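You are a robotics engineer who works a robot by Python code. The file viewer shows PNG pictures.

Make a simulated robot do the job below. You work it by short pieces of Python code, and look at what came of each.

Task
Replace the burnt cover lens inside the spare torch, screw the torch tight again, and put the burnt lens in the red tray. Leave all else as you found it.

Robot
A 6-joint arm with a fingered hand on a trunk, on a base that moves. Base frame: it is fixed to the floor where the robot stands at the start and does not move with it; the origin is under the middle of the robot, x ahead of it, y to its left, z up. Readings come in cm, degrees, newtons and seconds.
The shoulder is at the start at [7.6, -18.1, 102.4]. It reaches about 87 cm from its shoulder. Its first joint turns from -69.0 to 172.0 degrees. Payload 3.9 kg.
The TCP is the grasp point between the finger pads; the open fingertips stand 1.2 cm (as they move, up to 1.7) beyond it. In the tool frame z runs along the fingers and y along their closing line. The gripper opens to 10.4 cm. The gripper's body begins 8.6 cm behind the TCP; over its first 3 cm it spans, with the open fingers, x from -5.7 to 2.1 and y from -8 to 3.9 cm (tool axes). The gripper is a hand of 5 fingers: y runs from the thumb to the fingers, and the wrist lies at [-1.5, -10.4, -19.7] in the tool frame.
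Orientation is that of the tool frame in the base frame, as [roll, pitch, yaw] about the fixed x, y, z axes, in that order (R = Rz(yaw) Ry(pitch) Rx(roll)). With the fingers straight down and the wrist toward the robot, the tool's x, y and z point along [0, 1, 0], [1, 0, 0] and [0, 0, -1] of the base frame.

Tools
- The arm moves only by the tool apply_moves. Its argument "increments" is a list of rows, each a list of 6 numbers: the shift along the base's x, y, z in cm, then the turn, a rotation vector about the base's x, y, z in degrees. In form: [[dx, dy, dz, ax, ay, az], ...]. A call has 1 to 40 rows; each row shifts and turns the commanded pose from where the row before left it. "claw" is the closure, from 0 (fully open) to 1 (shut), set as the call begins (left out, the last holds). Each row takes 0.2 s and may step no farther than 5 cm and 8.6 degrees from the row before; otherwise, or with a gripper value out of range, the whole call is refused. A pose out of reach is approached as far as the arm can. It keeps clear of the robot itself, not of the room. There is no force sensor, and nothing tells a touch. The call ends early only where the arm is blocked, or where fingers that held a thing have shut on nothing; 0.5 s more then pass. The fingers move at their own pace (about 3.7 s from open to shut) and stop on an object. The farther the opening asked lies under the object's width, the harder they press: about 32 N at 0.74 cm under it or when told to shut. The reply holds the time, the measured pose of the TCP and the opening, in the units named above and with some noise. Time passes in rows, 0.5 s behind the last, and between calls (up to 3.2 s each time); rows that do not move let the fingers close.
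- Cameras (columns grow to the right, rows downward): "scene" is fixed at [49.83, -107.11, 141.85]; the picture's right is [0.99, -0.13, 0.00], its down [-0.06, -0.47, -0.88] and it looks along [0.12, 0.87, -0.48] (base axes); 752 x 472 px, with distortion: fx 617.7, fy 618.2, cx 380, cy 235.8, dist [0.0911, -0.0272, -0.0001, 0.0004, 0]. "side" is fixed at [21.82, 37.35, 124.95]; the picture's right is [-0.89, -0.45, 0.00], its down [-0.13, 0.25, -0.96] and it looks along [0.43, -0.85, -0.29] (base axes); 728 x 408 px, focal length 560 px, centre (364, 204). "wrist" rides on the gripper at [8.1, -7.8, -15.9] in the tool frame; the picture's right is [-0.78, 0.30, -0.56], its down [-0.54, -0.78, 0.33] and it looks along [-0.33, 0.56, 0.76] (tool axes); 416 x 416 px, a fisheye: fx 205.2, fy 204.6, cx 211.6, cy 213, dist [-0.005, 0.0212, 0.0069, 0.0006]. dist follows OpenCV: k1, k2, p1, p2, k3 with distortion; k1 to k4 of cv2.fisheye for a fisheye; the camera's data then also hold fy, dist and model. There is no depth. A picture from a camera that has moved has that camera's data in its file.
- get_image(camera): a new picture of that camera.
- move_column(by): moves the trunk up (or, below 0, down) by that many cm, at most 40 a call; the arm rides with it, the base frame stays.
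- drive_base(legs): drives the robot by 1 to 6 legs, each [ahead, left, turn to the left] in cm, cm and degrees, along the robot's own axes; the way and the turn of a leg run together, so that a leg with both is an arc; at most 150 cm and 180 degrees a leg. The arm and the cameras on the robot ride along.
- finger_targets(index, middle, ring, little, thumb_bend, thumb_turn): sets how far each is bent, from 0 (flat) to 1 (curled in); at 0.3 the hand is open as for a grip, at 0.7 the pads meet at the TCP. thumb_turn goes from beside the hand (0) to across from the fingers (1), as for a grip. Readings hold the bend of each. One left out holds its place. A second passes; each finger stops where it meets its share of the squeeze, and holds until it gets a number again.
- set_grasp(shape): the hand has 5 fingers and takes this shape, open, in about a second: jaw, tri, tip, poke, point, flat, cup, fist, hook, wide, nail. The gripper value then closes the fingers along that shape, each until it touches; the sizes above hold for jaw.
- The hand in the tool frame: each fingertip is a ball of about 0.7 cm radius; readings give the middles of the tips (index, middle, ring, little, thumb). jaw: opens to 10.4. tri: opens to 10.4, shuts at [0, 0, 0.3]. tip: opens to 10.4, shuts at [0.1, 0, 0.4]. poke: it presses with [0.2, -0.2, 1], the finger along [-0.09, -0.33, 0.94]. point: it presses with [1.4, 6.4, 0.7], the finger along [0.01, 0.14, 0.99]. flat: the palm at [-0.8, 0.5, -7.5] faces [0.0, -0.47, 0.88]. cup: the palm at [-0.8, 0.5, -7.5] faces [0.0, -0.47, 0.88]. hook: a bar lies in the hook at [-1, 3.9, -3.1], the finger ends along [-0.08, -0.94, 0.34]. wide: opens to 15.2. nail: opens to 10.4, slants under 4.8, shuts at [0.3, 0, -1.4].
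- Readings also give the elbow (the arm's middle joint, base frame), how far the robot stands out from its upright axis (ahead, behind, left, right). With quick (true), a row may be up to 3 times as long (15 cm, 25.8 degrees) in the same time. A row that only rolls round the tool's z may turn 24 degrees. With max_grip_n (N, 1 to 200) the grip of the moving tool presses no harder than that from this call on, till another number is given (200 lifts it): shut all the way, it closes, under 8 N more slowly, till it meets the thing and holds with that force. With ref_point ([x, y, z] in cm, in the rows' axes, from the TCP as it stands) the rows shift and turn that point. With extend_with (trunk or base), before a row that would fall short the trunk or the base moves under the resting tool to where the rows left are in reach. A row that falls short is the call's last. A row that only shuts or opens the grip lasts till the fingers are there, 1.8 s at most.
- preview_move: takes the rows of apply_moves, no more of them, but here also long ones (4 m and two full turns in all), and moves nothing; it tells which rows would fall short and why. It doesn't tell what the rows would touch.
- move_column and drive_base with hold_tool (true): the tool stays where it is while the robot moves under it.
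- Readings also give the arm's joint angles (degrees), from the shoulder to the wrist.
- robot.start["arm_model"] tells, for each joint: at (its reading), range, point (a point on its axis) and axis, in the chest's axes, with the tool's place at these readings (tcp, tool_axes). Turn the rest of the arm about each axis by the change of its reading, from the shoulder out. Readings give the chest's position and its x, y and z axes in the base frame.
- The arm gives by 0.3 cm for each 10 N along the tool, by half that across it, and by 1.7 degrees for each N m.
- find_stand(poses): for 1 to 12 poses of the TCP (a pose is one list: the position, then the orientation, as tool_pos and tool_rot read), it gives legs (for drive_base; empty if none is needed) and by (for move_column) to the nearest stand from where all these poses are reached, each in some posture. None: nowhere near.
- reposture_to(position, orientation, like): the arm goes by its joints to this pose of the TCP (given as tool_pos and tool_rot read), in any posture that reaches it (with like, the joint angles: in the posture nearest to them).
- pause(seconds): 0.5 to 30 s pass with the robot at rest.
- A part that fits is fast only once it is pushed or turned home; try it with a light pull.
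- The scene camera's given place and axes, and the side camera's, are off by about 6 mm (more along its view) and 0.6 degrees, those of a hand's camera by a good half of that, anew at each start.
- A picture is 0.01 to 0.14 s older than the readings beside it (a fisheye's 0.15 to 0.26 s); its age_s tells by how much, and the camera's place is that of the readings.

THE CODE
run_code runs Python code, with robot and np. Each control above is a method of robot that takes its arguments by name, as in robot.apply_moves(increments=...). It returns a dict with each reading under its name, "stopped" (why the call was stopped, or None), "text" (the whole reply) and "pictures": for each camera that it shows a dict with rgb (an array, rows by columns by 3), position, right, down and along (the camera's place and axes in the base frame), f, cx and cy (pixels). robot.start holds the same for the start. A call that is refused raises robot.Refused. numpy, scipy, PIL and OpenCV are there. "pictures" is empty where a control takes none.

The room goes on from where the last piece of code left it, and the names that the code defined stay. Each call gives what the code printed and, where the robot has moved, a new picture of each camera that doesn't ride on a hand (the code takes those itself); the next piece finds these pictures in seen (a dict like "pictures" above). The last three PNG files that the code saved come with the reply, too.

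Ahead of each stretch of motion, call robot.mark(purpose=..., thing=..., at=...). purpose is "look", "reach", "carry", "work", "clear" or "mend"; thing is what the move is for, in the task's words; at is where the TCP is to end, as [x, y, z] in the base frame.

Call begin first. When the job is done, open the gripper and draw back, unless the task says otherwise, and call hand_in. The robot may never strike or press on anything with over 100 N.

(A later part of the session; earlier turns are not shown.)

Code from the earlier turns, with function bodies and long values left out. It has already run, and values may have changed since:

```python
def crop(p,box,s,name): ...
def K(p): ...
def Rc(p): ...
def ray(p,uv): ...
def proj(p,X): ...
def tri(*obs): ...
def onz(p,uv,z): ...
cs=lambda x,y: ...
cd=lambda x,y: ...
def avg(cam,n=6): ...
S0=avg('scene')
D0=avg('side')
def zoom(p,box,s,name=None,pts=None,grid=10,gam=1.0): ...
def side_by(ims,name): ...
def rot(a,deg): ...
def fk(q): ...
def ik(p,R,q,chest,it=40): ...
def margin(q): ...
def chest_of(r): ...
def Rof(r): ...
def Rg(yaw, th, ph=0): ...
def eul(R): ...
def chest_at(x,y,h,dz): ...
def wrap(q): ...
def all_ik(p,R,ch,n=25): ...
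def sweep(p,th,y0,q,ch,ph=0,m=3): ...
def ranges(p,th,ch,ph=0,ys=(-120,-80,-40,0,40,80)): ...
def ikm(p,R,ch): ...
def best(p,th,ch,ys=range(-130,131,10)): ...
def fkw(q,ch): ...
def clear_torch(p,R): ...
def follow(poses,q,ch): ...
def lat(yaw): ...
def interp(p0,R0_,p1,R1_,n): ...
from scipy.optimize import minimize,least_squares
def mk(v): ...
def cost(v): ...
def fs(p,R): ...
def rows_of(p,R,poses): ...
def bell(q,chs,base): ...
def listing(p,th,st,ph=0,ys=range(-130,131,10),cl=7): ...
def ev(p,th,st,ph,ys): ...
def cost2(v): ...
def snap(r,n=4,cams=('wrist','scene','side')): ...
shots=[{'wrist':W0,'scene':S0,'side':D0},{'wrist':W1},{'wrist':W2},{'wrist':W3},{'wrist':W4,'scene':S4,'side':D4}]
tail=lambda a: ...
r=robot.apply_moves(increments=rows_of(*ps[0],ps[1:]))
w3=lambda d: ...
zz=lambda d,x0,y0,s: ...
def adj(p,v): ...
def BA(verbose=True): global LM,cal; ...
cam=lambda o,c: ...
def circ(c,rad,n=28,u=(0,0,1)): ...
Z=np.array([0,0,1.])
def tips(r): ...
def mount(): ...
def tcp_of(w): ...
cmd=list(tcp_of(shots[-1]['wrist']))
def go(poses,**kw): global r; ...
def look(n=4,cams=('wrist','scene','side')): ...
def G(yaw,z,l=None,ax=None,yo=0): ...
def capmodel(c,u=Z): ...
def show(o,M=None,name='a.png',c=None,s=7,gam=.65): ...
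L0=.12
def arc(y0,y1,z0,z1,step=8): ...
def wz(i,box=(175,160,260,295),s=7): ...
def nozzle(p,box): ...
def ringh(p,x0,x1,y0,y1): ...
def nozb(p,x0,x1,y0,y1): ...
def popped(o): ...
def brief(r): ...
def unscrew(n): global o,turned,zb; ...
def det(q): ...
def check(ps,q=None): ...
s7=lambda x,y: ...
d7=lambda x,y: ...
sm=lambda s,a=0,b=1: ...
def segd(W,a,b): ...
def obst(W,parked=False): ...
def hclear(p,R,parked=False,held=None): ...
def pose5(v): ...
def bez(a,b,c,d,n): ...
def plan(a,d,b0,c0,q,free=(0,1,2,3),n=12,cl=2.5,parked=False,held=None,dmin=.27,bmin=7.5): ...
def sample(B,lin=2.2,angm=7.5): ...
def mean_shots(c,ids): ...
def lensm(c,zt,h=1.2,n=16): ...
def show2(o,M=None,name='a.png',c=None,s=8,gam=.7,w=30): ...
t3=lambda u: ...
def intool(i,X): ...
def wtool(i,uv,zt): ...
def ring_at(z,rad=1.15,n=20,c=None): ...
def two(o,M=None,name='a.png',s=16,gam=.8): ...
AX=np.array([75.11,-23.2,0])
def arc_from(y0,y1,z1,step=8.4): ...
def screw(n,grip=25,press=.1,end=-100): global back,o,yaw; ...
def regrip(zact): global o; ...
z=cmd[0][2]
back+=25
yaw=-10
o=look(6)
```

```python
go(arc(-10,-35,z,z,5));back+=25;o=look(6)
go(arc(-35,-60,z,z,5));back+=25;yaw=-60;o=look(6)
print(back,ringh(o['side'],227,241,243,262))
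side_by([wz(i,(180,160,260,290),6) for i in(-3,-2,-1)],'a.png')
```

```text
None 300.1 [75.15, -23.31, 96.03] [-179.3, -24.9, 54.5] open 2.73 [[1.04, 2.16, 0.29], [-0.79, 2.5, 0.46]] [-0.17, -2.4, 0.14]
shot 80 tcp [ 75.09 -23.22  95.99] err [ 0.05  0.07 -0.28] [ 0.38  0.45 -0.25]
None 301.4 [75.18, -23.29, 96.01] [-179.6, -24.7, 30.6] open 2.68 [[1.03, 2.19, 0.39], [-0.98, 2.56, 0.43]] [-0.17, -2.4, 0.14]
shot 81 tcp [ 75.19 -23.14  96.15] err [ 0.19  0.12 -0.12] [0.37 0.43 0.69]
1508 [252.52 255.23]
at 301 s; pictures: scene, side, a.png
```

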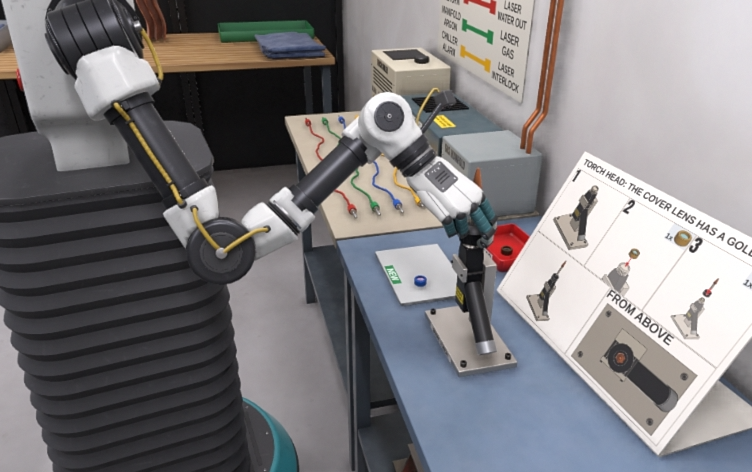

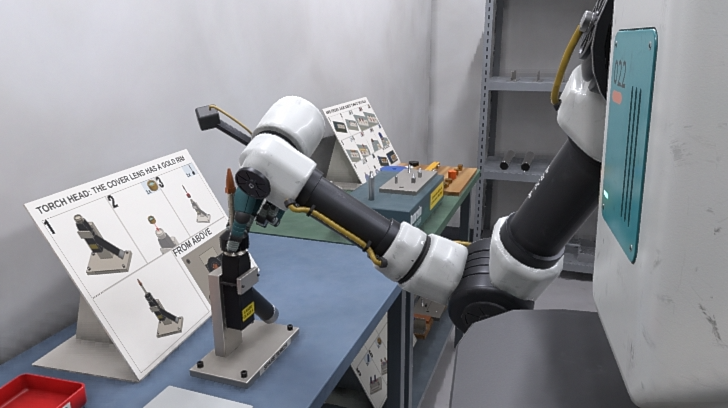

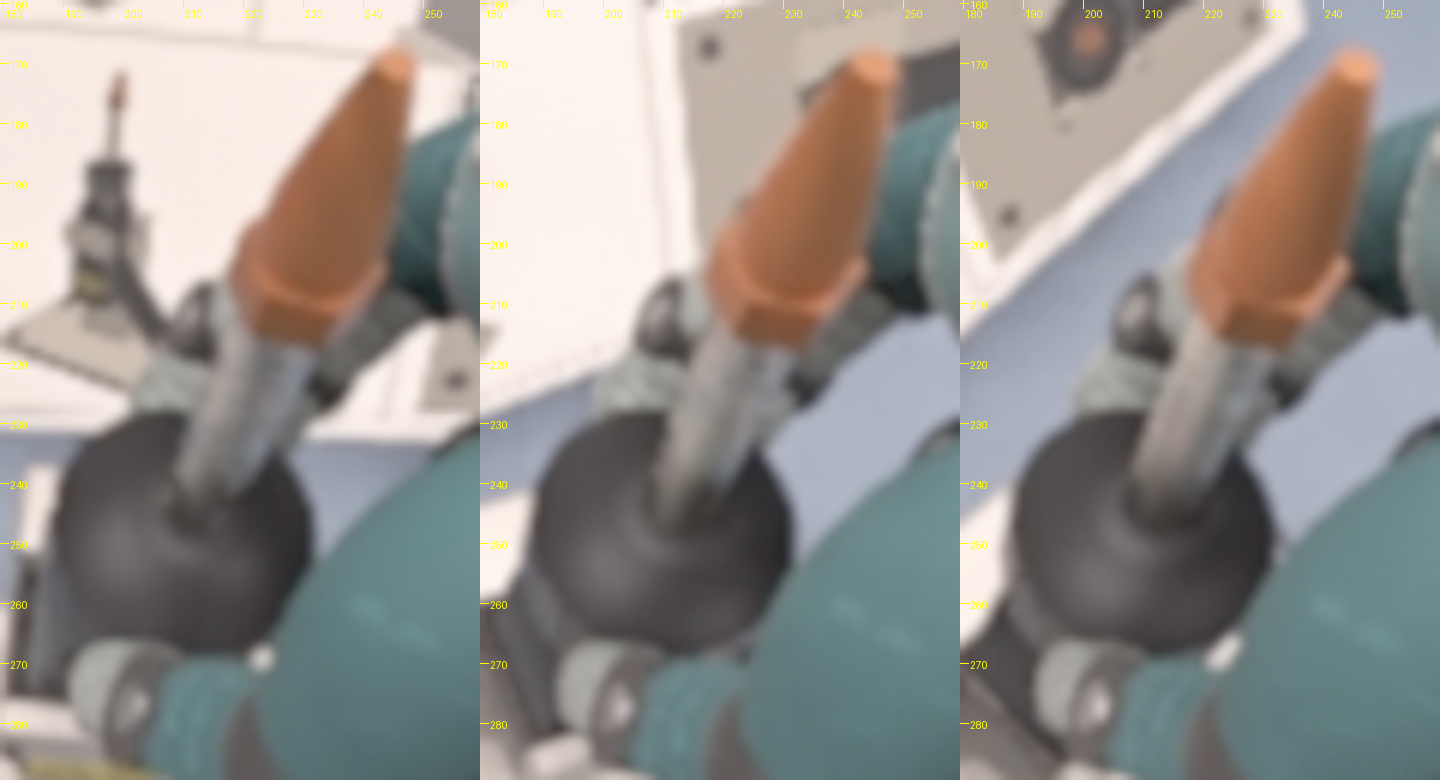

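```python
go(arc(-60,-80,z,z,4));back+=20;yaw=-80;o=look(6)
side_by([wz(i,(180,160,260,290),6) for i in(-3,-2,-1)],'a.png')
```

```text
None 302.8 [75.4, -23.2, 96.02] [-179.6, -24.8, 11.0] open 2.64 [[0.98, 2.22, 0.42], [-0.98, 2.56, 0.43]] [-0.24, -2.45, 0.16]
shot 82 tcp [ 75.17 -23.07  96.1 ] err [ 0.18  0.15 -0.17] [0.3  0.25 1.1 ]
at 303 s; pictures: scene, side, a.png
```

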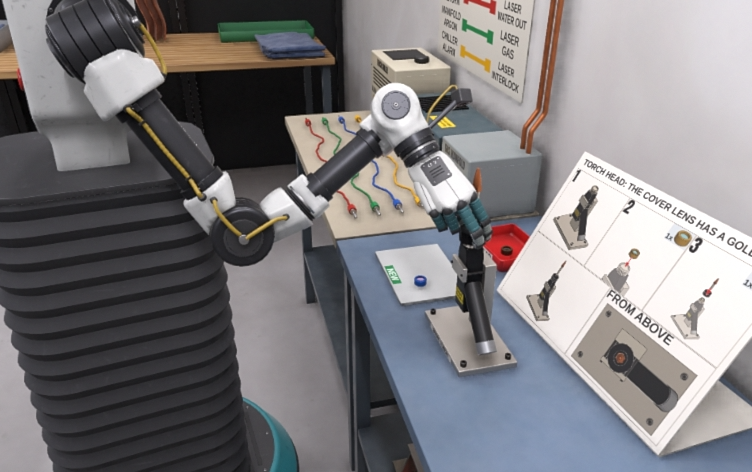

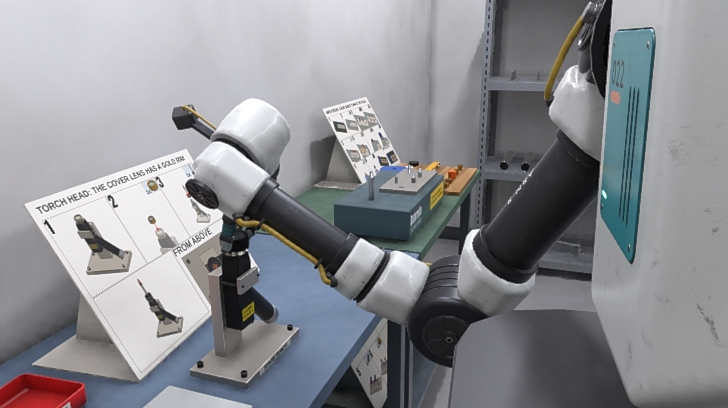

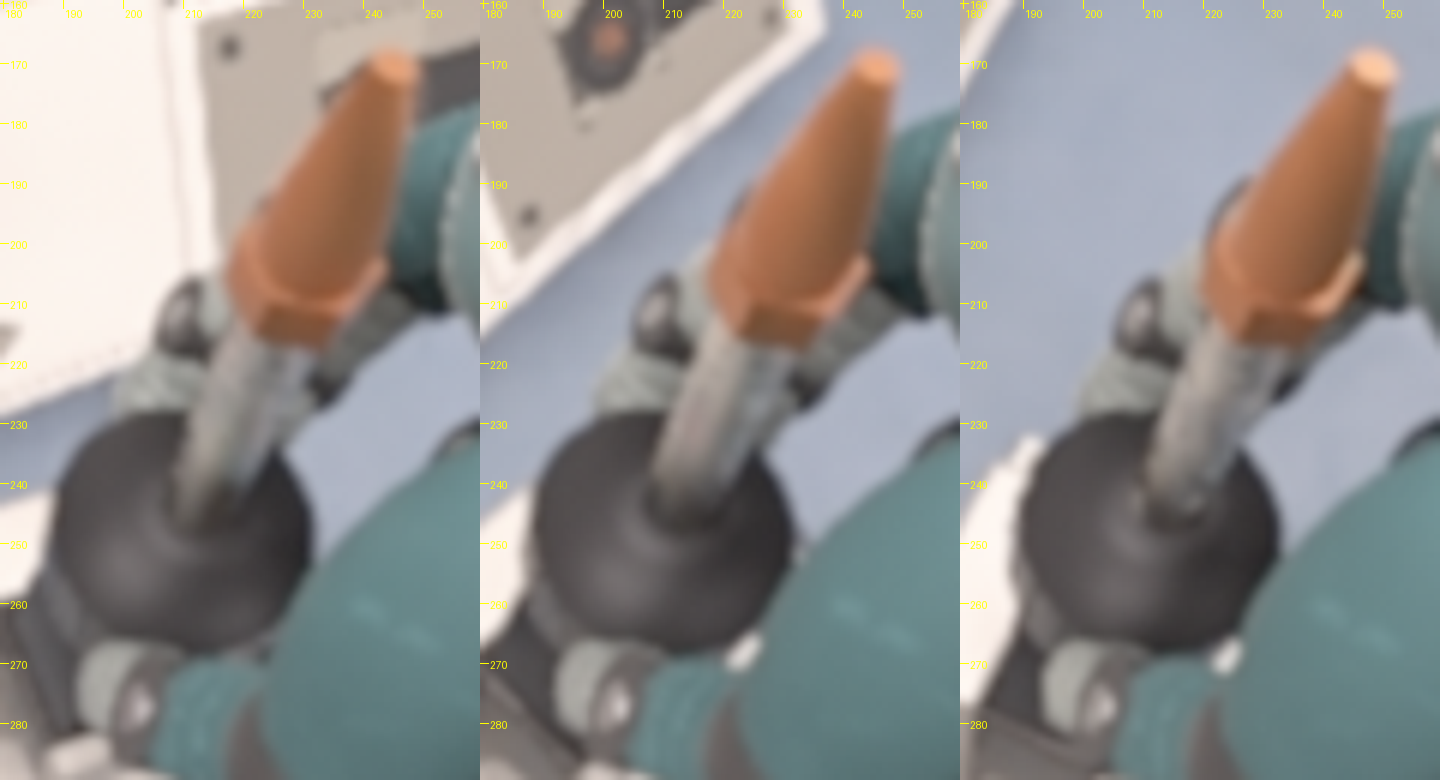

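```python
from scipy.ndimage import gaussian_filter
from scipy.spatial import ConvexHull
def hexfit(i,zc=95.88):
    w=cam(shots[i],'wrist');a=gaussian_filter(w['rgb'],(.3,.3,0));x0,x1,y0,y1=205,258,160,226
    m=np.clip(((a[...,0]-a[...,2])/(a[...,0]+a[...,2]+1)-.06)/.24,0,1)[y0:y1,x0:x1]
    yy,xx=np.mgrid[y0:y1,x0:x1];PP=np.c_[xx.ravel(),yy.ravel()]
    def sd(P3):
        e=ConvexHull(proj(w,P3)).equations;return (PP@e[:,:2].T+e[:,2]).max(1)
    def f(v):
        c=AX+[v[0],v[1],zc+v[2]];t=np.radians(v[3]+60*np.arange(6));h=v[4]*np.c_[np.cos(t),np.sin(t),0*t]
        d=np.minimum(sd(np.vstack([c+h+7.55*Z,c+h+8.15*Z])),sd(np.vstack([circ(c+8.15*Z,.6,16),circ(c+9.2*Z,.53,16),circ(c+11.07*Z,.21,16)])))
        return np.r_[1/(1+np.exp(np.clip(d/.5,-30,30)))-m.ravel(),(v[4]-.8)*30]
    s=min((least_squares(f,[0,0,0,a0,.8],x_scale=[.1,.1,.1,5,.05]) for a0 in(1,21,41)),key=lambda s:s.cost)
    R=tcp_of(shots[i]['wrist'])[1];hy=np.degrees(np.arctan2(R[1,1],R[0,1]))
    return round(s.x[3]%60,1),round((s.x[3]-hy)%60,1),round(hy,1),round(s.cost,1)
for i in (7,8,9,10,11,57,58,71,72,74,75,77,78,79,80,81,82):print(i,hexfit(i))
print(nozzle(S0,(468,155,486,196)),nozzle(shots[4]['scene'],(468,155,486,196)),nozzle(shots[7]['scene'],(468,155,486,196)),nozzle(shots[8]['scene'],(468,155,486,196)),nozzle(shots[75]['scene'],(468,155,486,196)))
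```

```text
7 (np.float64(3.1), np.float64(43.5), np.float64(-100.4), np.float64(13.5))
8 (np.float64(3.6), np.float64(43.9), np.float64(-100.3), np.float64(14.7))
9 (np.float64(33.9), np.float64(43.9), np.float64(-70.0), np.float64(12.3))
10 (np.float64(53.7), np.float64(2.0), np.float64(51.7), np.float64(431.7))
11 (np.float64(27.7), np.float64(7.7), np.float64(-100.0), np.float64(16.6))
57 (np.float64(56.2), np.float64(1.5), np.float64(54.7), np.float64(286.6))
58 (np.float64(4.8), np.float64(43.3), np.float64(-98.5), np.float64(16.4))
71 (np.float64(0.2), np.float64(5.6), np.float64(54.6), np.float64(319.3))
72 (np.float64(1.6), np.float64(41.9), np.float64(-100.3), np.float64(14.6))
74 (np.float64(60.0), np.float64(5.4), np.float64(54.5), np.float64(271.4))
75 (np.float64(22.8), np.float64(3.3), np.float64(-100.5), np.float64(13.7))
77 (np.float64(0.1), np.float64(5.4), np.float64(54.7), np.float64(270.2))
78 (np.float64(51.5), np.float64(36.6), np.float64(15.0), np.float64(10.9))
79 (np.float64(30.6), np.float64(40.5), np.float64(-10.0), np.float64(8.7))
80 (np.float64(7.0), np.float64(42.2), np.float64(-35.2), np.float64(21.8))
81 (np.float64(43.7), np.float64(43.0), np.float64(-59.3), np.float64(15.4))
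82 (np.float64(20.9), np.float64(39.8), np.float64(-78.9), np.float64(12.9))
[476.66 181.6 ] [476.67 181.59] [476.72 181.55] [476.72 181.51] [476.79 181.6 ]
at 303 s; pictures: none, as the robot has not moved
```

```python
go(arc(-80,-98,z,z,3.6));back+=18;yaw=-98;o=look(6)
print(hexfit(len(shots)-1),nozzle(o['scene'],(468,155,486,196)))
side_by([wz(i,(180,160,260,290),6) for i in(-3,-2,-1)],'a.png')
```

```text
None 304.2 [75.38, -23.19, 95.97] [-179.7, -24.6, -6.5] open 2.56 [[1.19, 2.09, 0.4], [-1.11, 2.38, 0.38]] [-0.19, -2.39, 0.16]
shot 83 tcp [ 75.29 -23.15  96.01] err [ 0.3   0.03 -0.26] [0.17 0.36 1.73]
(np.float64(6.7), np.float64(43.0), np.float64(-96.3), np.float64(15.7)) [476.8  181.74]
at 304 s; pictures: scene, side, a.png
```

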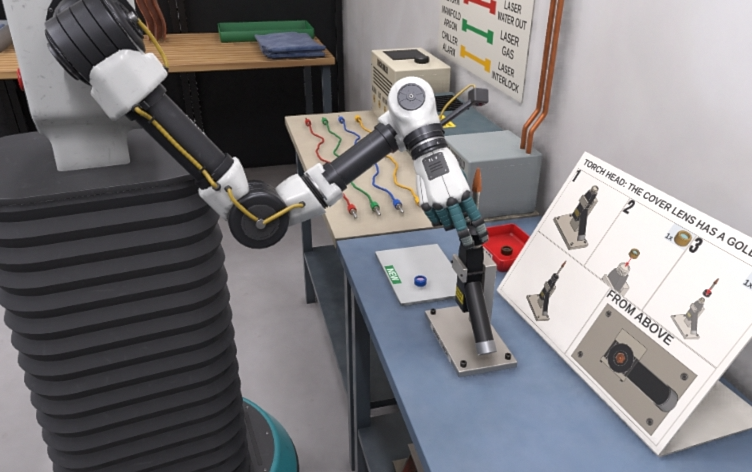

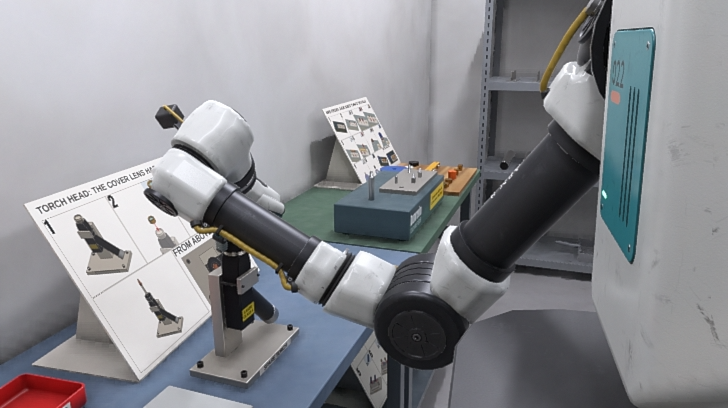

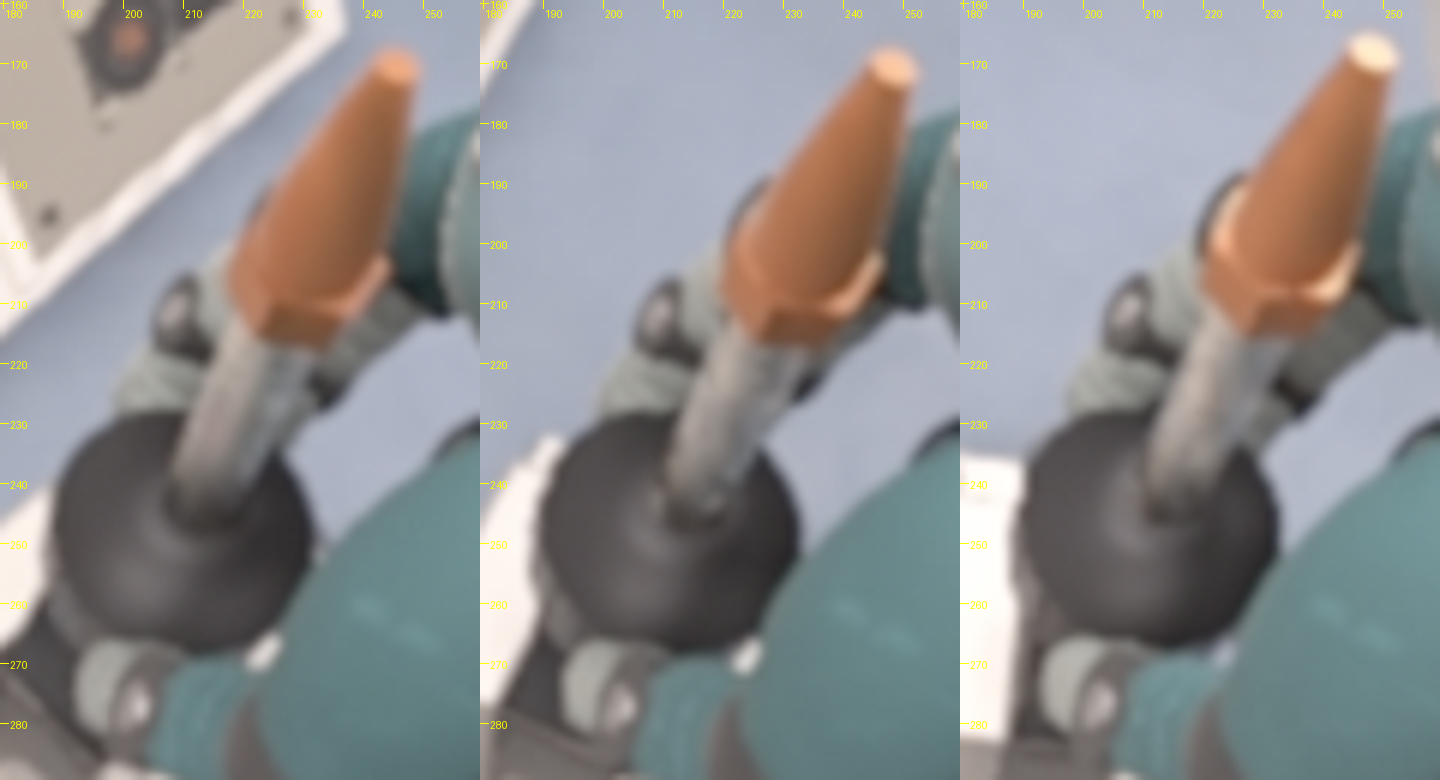

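```python
ch=chest_of(r)
qe=np.array([8,24,0,137,-22,-102,82.]);pe,Re,_=fkw(qe,ch);print(pe,eul(Re))
mid=[G(-98+30*s,z+(101.5-z)*s,L0+7.6*s**1.3) for s in np.linspace(0,1,7)[1:]]
ps=mid+interp(*mid[-1],pe,Re,4)
Q=check(ps);print([round(clear_torch(*x),1) for x in ps])
robot.mark(purpose='clear',thing='nozzle cap of the spare torch',at=[float(v) for v in pe])
go([tuple(cmd)],claw=.42)
o=look(6);print(hexfit(len(shots)-1),nozzle(o['scene'],(468,155,486,196)))
print(robot.preview_move(increments=rows_of(*cmd,ps))['text'])
```

```text
[ 65.81 -23.42 106.32] [163.84 -33.96  33.48]
[ 74.3 -23.2  97.1] [  28.   10.    0.   97.  -34. -107.   97.] -1.13 7.8
[ 73.2 -23.3  98. ] [  26.   12.    0.  103.  -31. -108.   93.] -0.99 8.0
[ 71.9 -23.6  98.9] [  23.   15.    0.  109.  -27. -109.   89.] -0.84 8.7
[ 70.6 -24.2  99.8] [  20.   19.    0.  115.  -20. -110.   87.] -0.67 10.1
[ 69.3 -25.  100.6] [  16.   26.    0.  122.  -11. -111.   89.] -0.49 12.4
[ 68.  -26.1 101.5] [  10.   38.    0.  128.    2. -110.   96.] -0.29 15.9
[ 67.4 -25.4 102.7] [   9.   35.    0.  131.   -4. -109.   93.] -0.28 15.0
[ 66.9 -24.8 103.9] [   9.   32.    0.  133.  -10. -107.   90.] -0.27 13.9
[ 66.3 -24.1 105.1] [   8.   28.    0.  135.  -16. -105.   86.] -0.27 12.8
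[ 65.8 -23.4 106.3] [   8.   24.    0.  137.  -22. -102.   82.] -0.27 11.5
[np.float64(3.4), np.float64(4.2), np.float64(5.3), np.float64(6.1), np.float64(7.1), np.float64(8.2), np.float64(7.9), np.float64(7.7), np.float64(7.5), np.float64(7.6)]
None 305.8 [75.03, -23.27, 96.27] [-180.0, -24.8, -8.3] open 6.05 [[0.94, 3.64, 0.37], [-0.96, 3.69, 0.4]] [-0.03, -3.81, 0.32]
shot 84 tcp [ 74.96 -23.3   96.12] err [-0.03 -0.11 -0.15] [ 0.19  0.24 -0.22]
(np.float64(18.7), np.float64(56.9), np.float64(-98.2), np.float64(16.6)) [476.83 181.71]
every row is in reach
fingertips at the last pose, as now bent (base frame): [[68.2, -26.3, 107.2], [67.0, -27.1, 106.2], [60.5, -24.3, 109.1], [59.3, -24.8, 108.9], [64.6, -20.0, 105.1]]
at 306 s; pictures: scene, side
```

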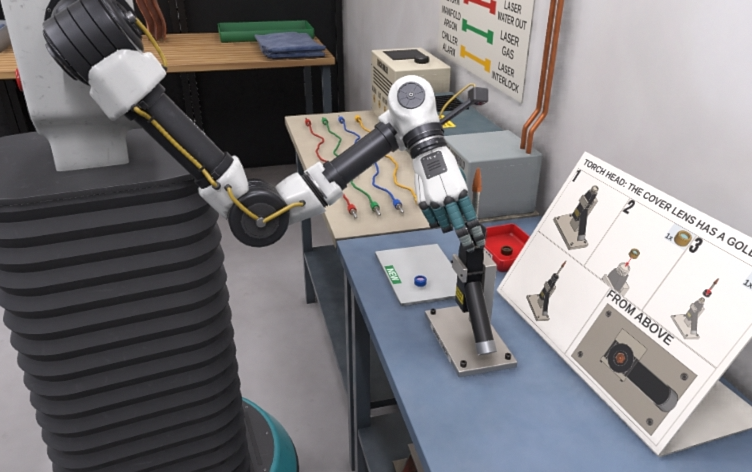

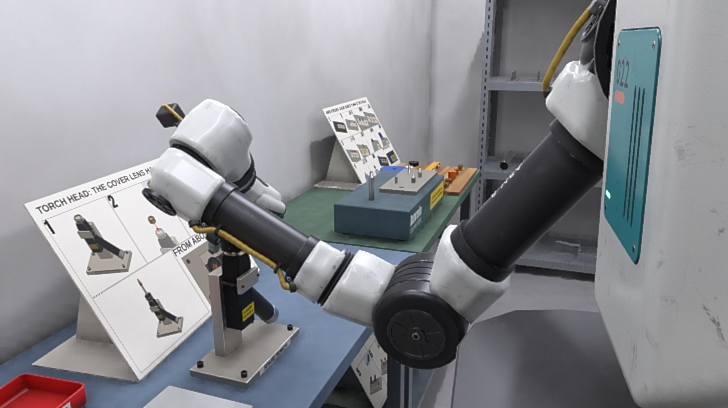

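```python
o=look(16)
def edge(p,x0,x1,y0,y1):
    a=p['rgb'][y0:y1,x0:x1].mean(2);g=np.clip(np.diff(a,axis=0),0,None);ys=np.arange(y0,y1-1)+.5
    return round(float(np.mean((g*ys[:,None]).sum(0)/g.sum(0))),2)
for i,n in[(0,'start'),(4,'start'),(7,'start'),(8,'start'),(11,'-147'),(14,'-299'),(72,'b1238'),(75,'b1393'),(83,'b1546'),(84,'now'),(85,'now')]:
    s=shots[i];print(n,nozzle(s['scene'],(468,155,486,196)),nozzle(s['scene'],(468,155,486,176)),edge(s['side'],224,240,248,255))
print(hexfit(85))
side_by([wz(i,(200,160,260,230),7) for i in(7,83,85)],'a.png')
side_by([zoom(shots[i]['side'],(218,240,252,262),11,gam=.65) for i in (7,75,83,85)],'b.png')
```

```text
shot 85 tcp [ 74.96 -23.29  96.12] err [-0.03 -0.11 -0.15] [ 0.19  0.24 -0.22]
start [476.66 181.6 ] [477.41 172.48] 251.82
start [476.67 181.59] [477.42 172.48] 251.83
start [476.72 181.55] [477.42 172.46] 251.81
start [476.72 181.51] [477.42 172.46] 251.89
-147 [476.79 181.48] [477.45 172.37] 251.68
-299 [476.76 181.01] [477.44 172.21] 251.34
b1238 [476.73 181.16] [477.43 172.34] 251.41
b1393 [476.79 181.6 ] [477.43 172.41] 251.94
b1546 [476.8  181.74] [477.41 172.48] 251.87
now [476.83 181.71] [477.43 172.45] 251.83
now [476.83 181.7 ] [477.43 172.45] 251.83
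(np.float64(18.6), np.float64(56.9), np.float64(-98.2), np.float64(16.6))
at 306 s; pictures: a.png, b.png
```

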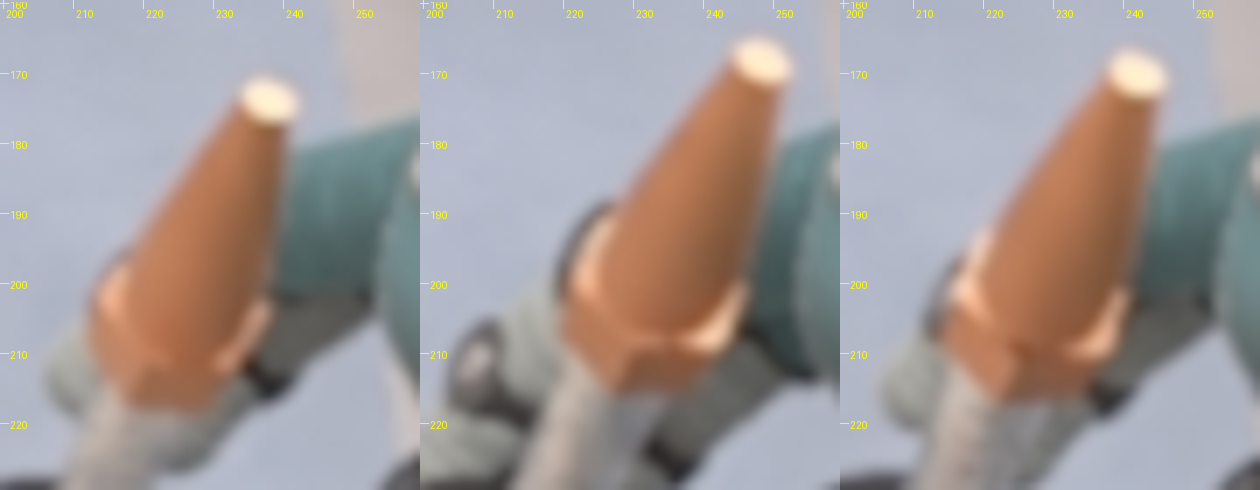

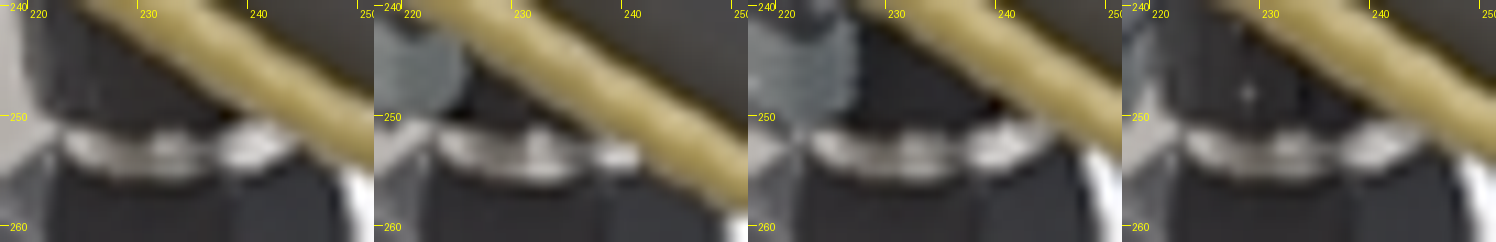

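```python
side_by([zoom(shots[i]['scene'],(466,162,486,224),11,gam=1.0) for i in (0,7,8,75,83,85)],'a.png')
side_by([zoom(shots[i]['wrist'],(200,208,236,252),9,gam=1.0) for i in (7,8,75,83,85)],'b.png')
for i in (11,14,17,20,23,26,29,58,60,62,64,66,68,70,72,75):
    s=shots[i];print(i,hexfit(i)[0],nozzle(s['scene'],(468,155,486,196))[1].round(2),nozzle(s['scene'],(468,155,486,176))[1].round(2),edge(s['side'],224,234,246,255))
for i in (0,7,8,83,85):print(i,edge(shots[i]['side'],224,234,246,255))
```

```text
11 27.7 181.48 172.37 251.49
14 4.3 181.01 172.21 251.3
17 28.6 181.0 172.1 251.07
20 6.4 180.6 172.0 250.96
23 58.5 180.29 171.84 250.81
26 18.1 180.06 171.7 250.62
29 1.4 179.78 171.64 250.57
58 4.8 179.4 171.49 250.24
60 27.9 179.78 171.6 250.45
62 1.4 179.86 171.68 250.55
64 20.5 180.26 171.82 250.73
66 58.0 180.53 171.98 250.83
68 5.9 180.71 172.06 251.01
70 28.6 181.2 172.19 251.14
72 1.6 181.16 172.34 251.4
75 22.8 181.6 172.41 251.57
0 251.71
7 251.71
8 251.68
83 251.77
85 251.49
at 306 s; pictures: a.png, b.png
```

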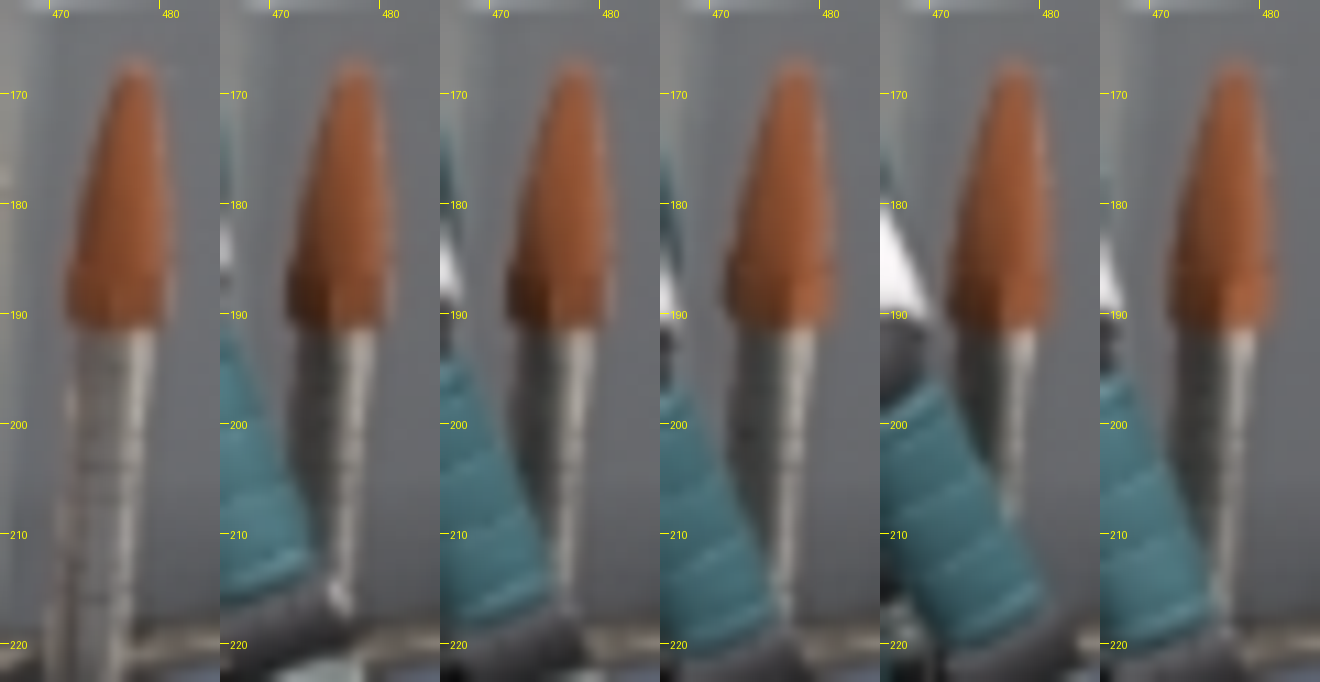

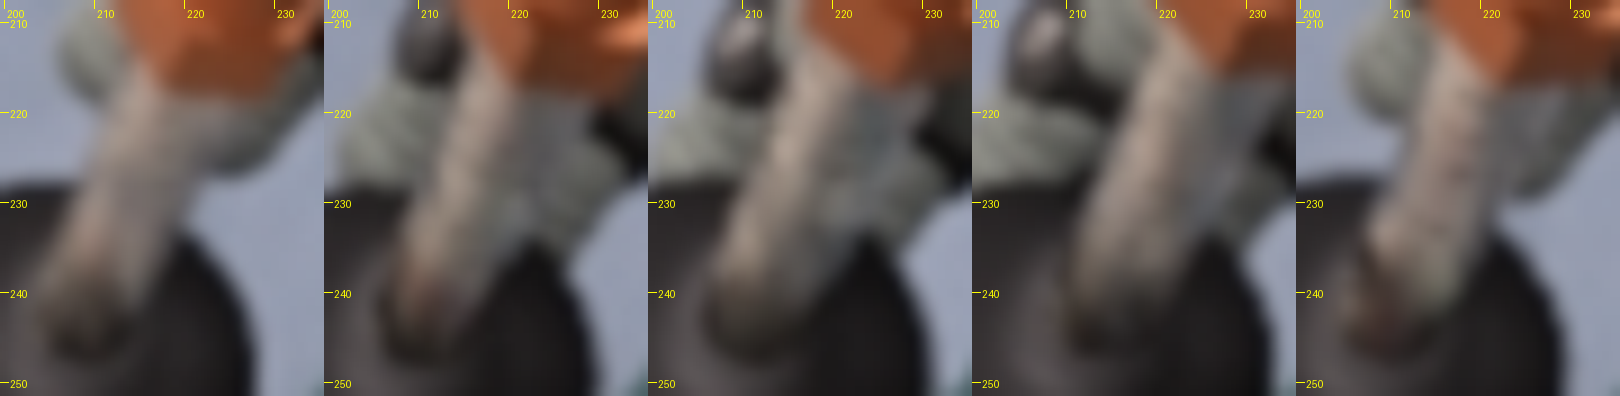

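```python
def edge2(p,x0=223,x1=235):
    out=[]
    for x in range(x0,x1):
        a=p['rgb'][247:256,x].mean(1);k=int(np.argmax(a[4:]))+4;lo=np.min(a[:4]);h=(a[k]+lo)/2
        while k>0 and a[k-1]>h:k-=1
        out.append(247+k-1+(h-a[k-1])/(a[k]-a[k-1]))
    return round(float(np.mean(out)),2)
for i in (0,4,5,7,8,11,14,70,72,75,77,78,79,83,84,85):print(i,edge2(shots[i]['side']),edge2(shots[i]['side'],226,231))
```

```text
0 251.8 252.14
4 251.82 252.15
5 251.89 252.15
7 251.73 252.11
8 251.83 252.03
11 251.68 251.6
14 251.26 251.44
70 251.12 251.33
72 251.39 251.56
75 251.73 251.92
77 251.64 252.0
78 251.76 252.04
79 251.83 252.18
83 251.93 252.22
84 251.76 252.15
85 251.76 252.15
at 306 s; pictures: none, as the robot has not moved
```

```python
go(ps,claw=0)
o=look(8)
print(edge2(o['side']),edge2(o['side'],226,231),nozzle(o['side'],(220,160,240,197)),nozzle(D0,(220,160,240,197)),nozzle(o['scene'],(468,155,486,176)),nozzle(S0,(468,155,486,176)))
side_by([zoom(S0,(365,155,545,385),4,gam=.9,grid=0),zoom(o['scene'],(365,155,545,385),4,gam=.9,grid=0)],'a.png')
side_by([zoom(D0,(180,155,310,395),4,gam=.8,grid=0),zoom(o['side'],(180,155,310,395),4,gam=.8,grid=0)],'b.png')
zoom(o['wrist'],(0,0,416,416),3,'c.png',grid=0)
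```

```text
None 308.4 [65.79, -23.54, 106.18] [164.1, -33.8, 32.9] open 10.17 [[0.94, 5.86, 0.36], [-0.9, 5.89, 0.4]] [-0.01, -5.85, 0.21]
shot 86 tcp [ 65.83 -23.63 106.31] err [ 0.02 -0.21 -0.  ] [ 0.1   0.23 -0.53]
251.9 252.19 [229.63 182.89] [229.58 182.93] [477.42 172.49] [477.41 172.48]
at 308 s; pictures: scene, side, a.png, b.png, c.png
```

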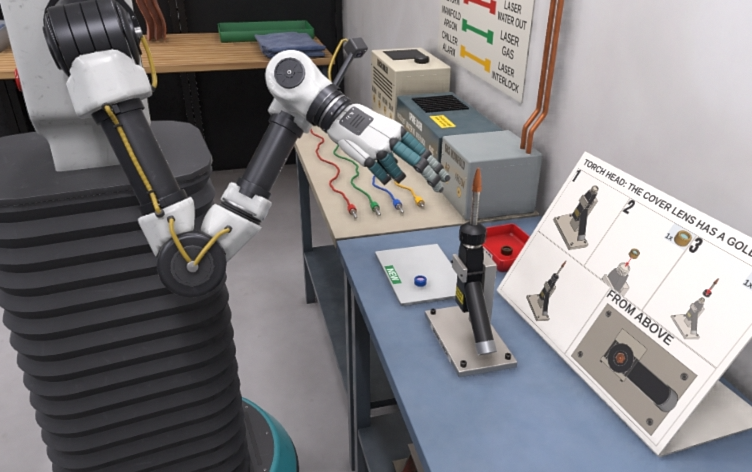

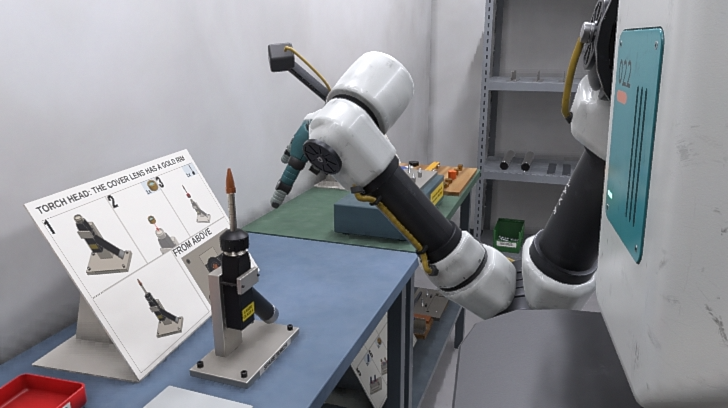

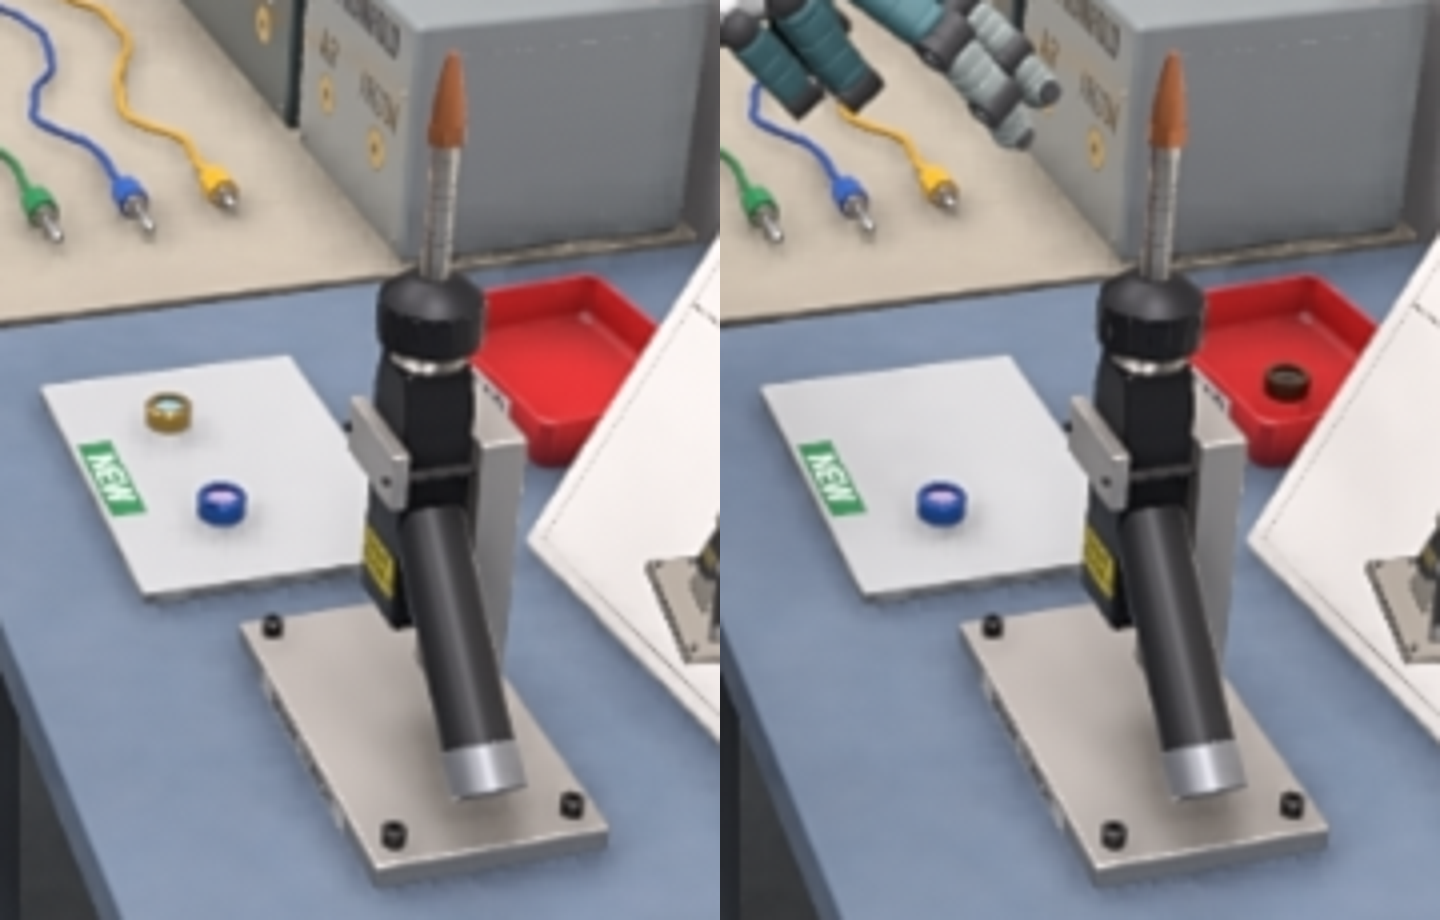

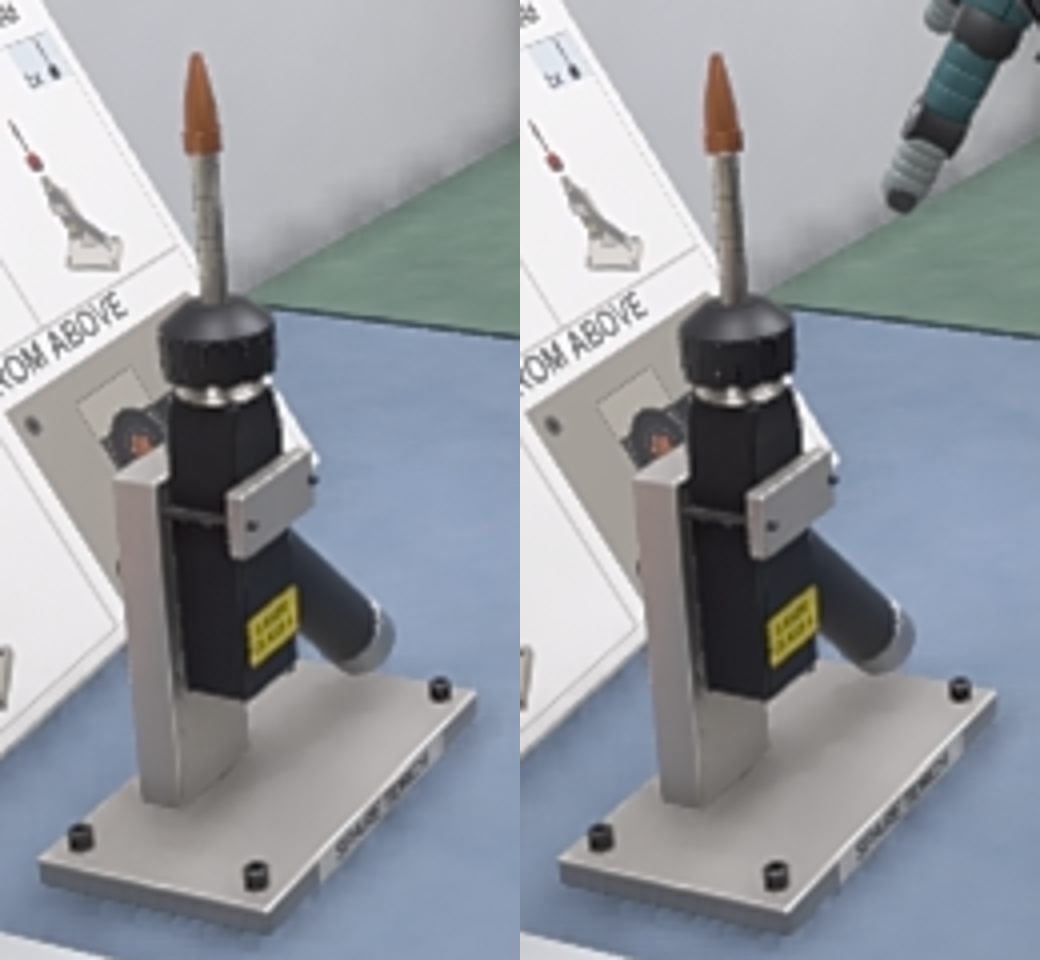

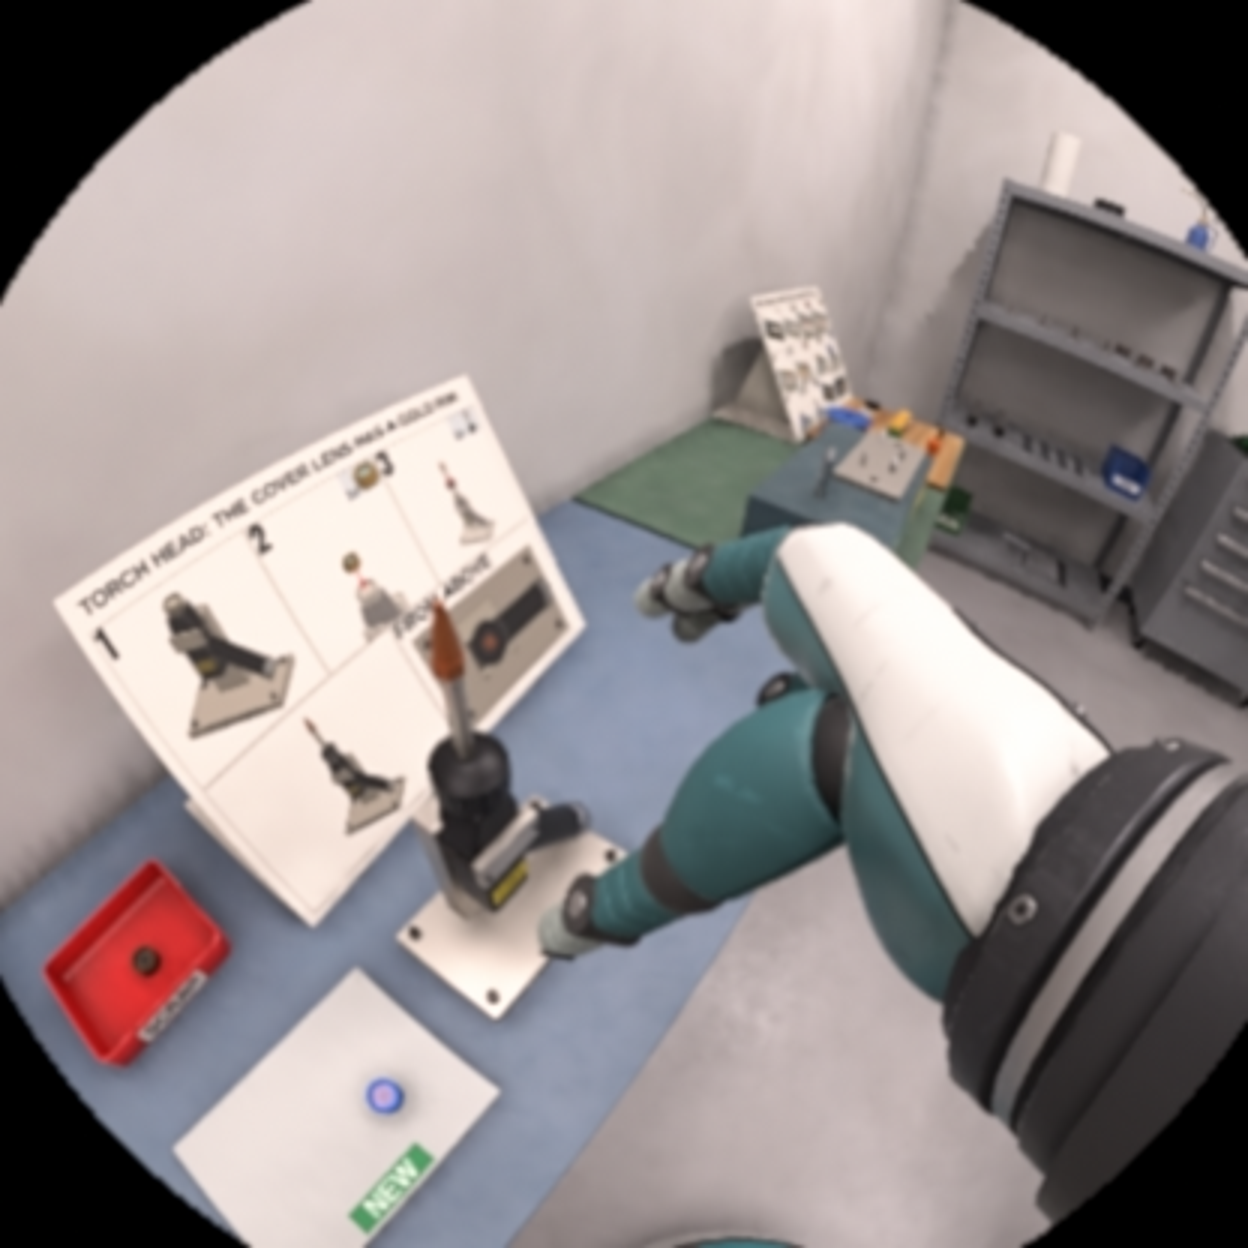

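Request:
hand_in()

```text
Handed in.
```

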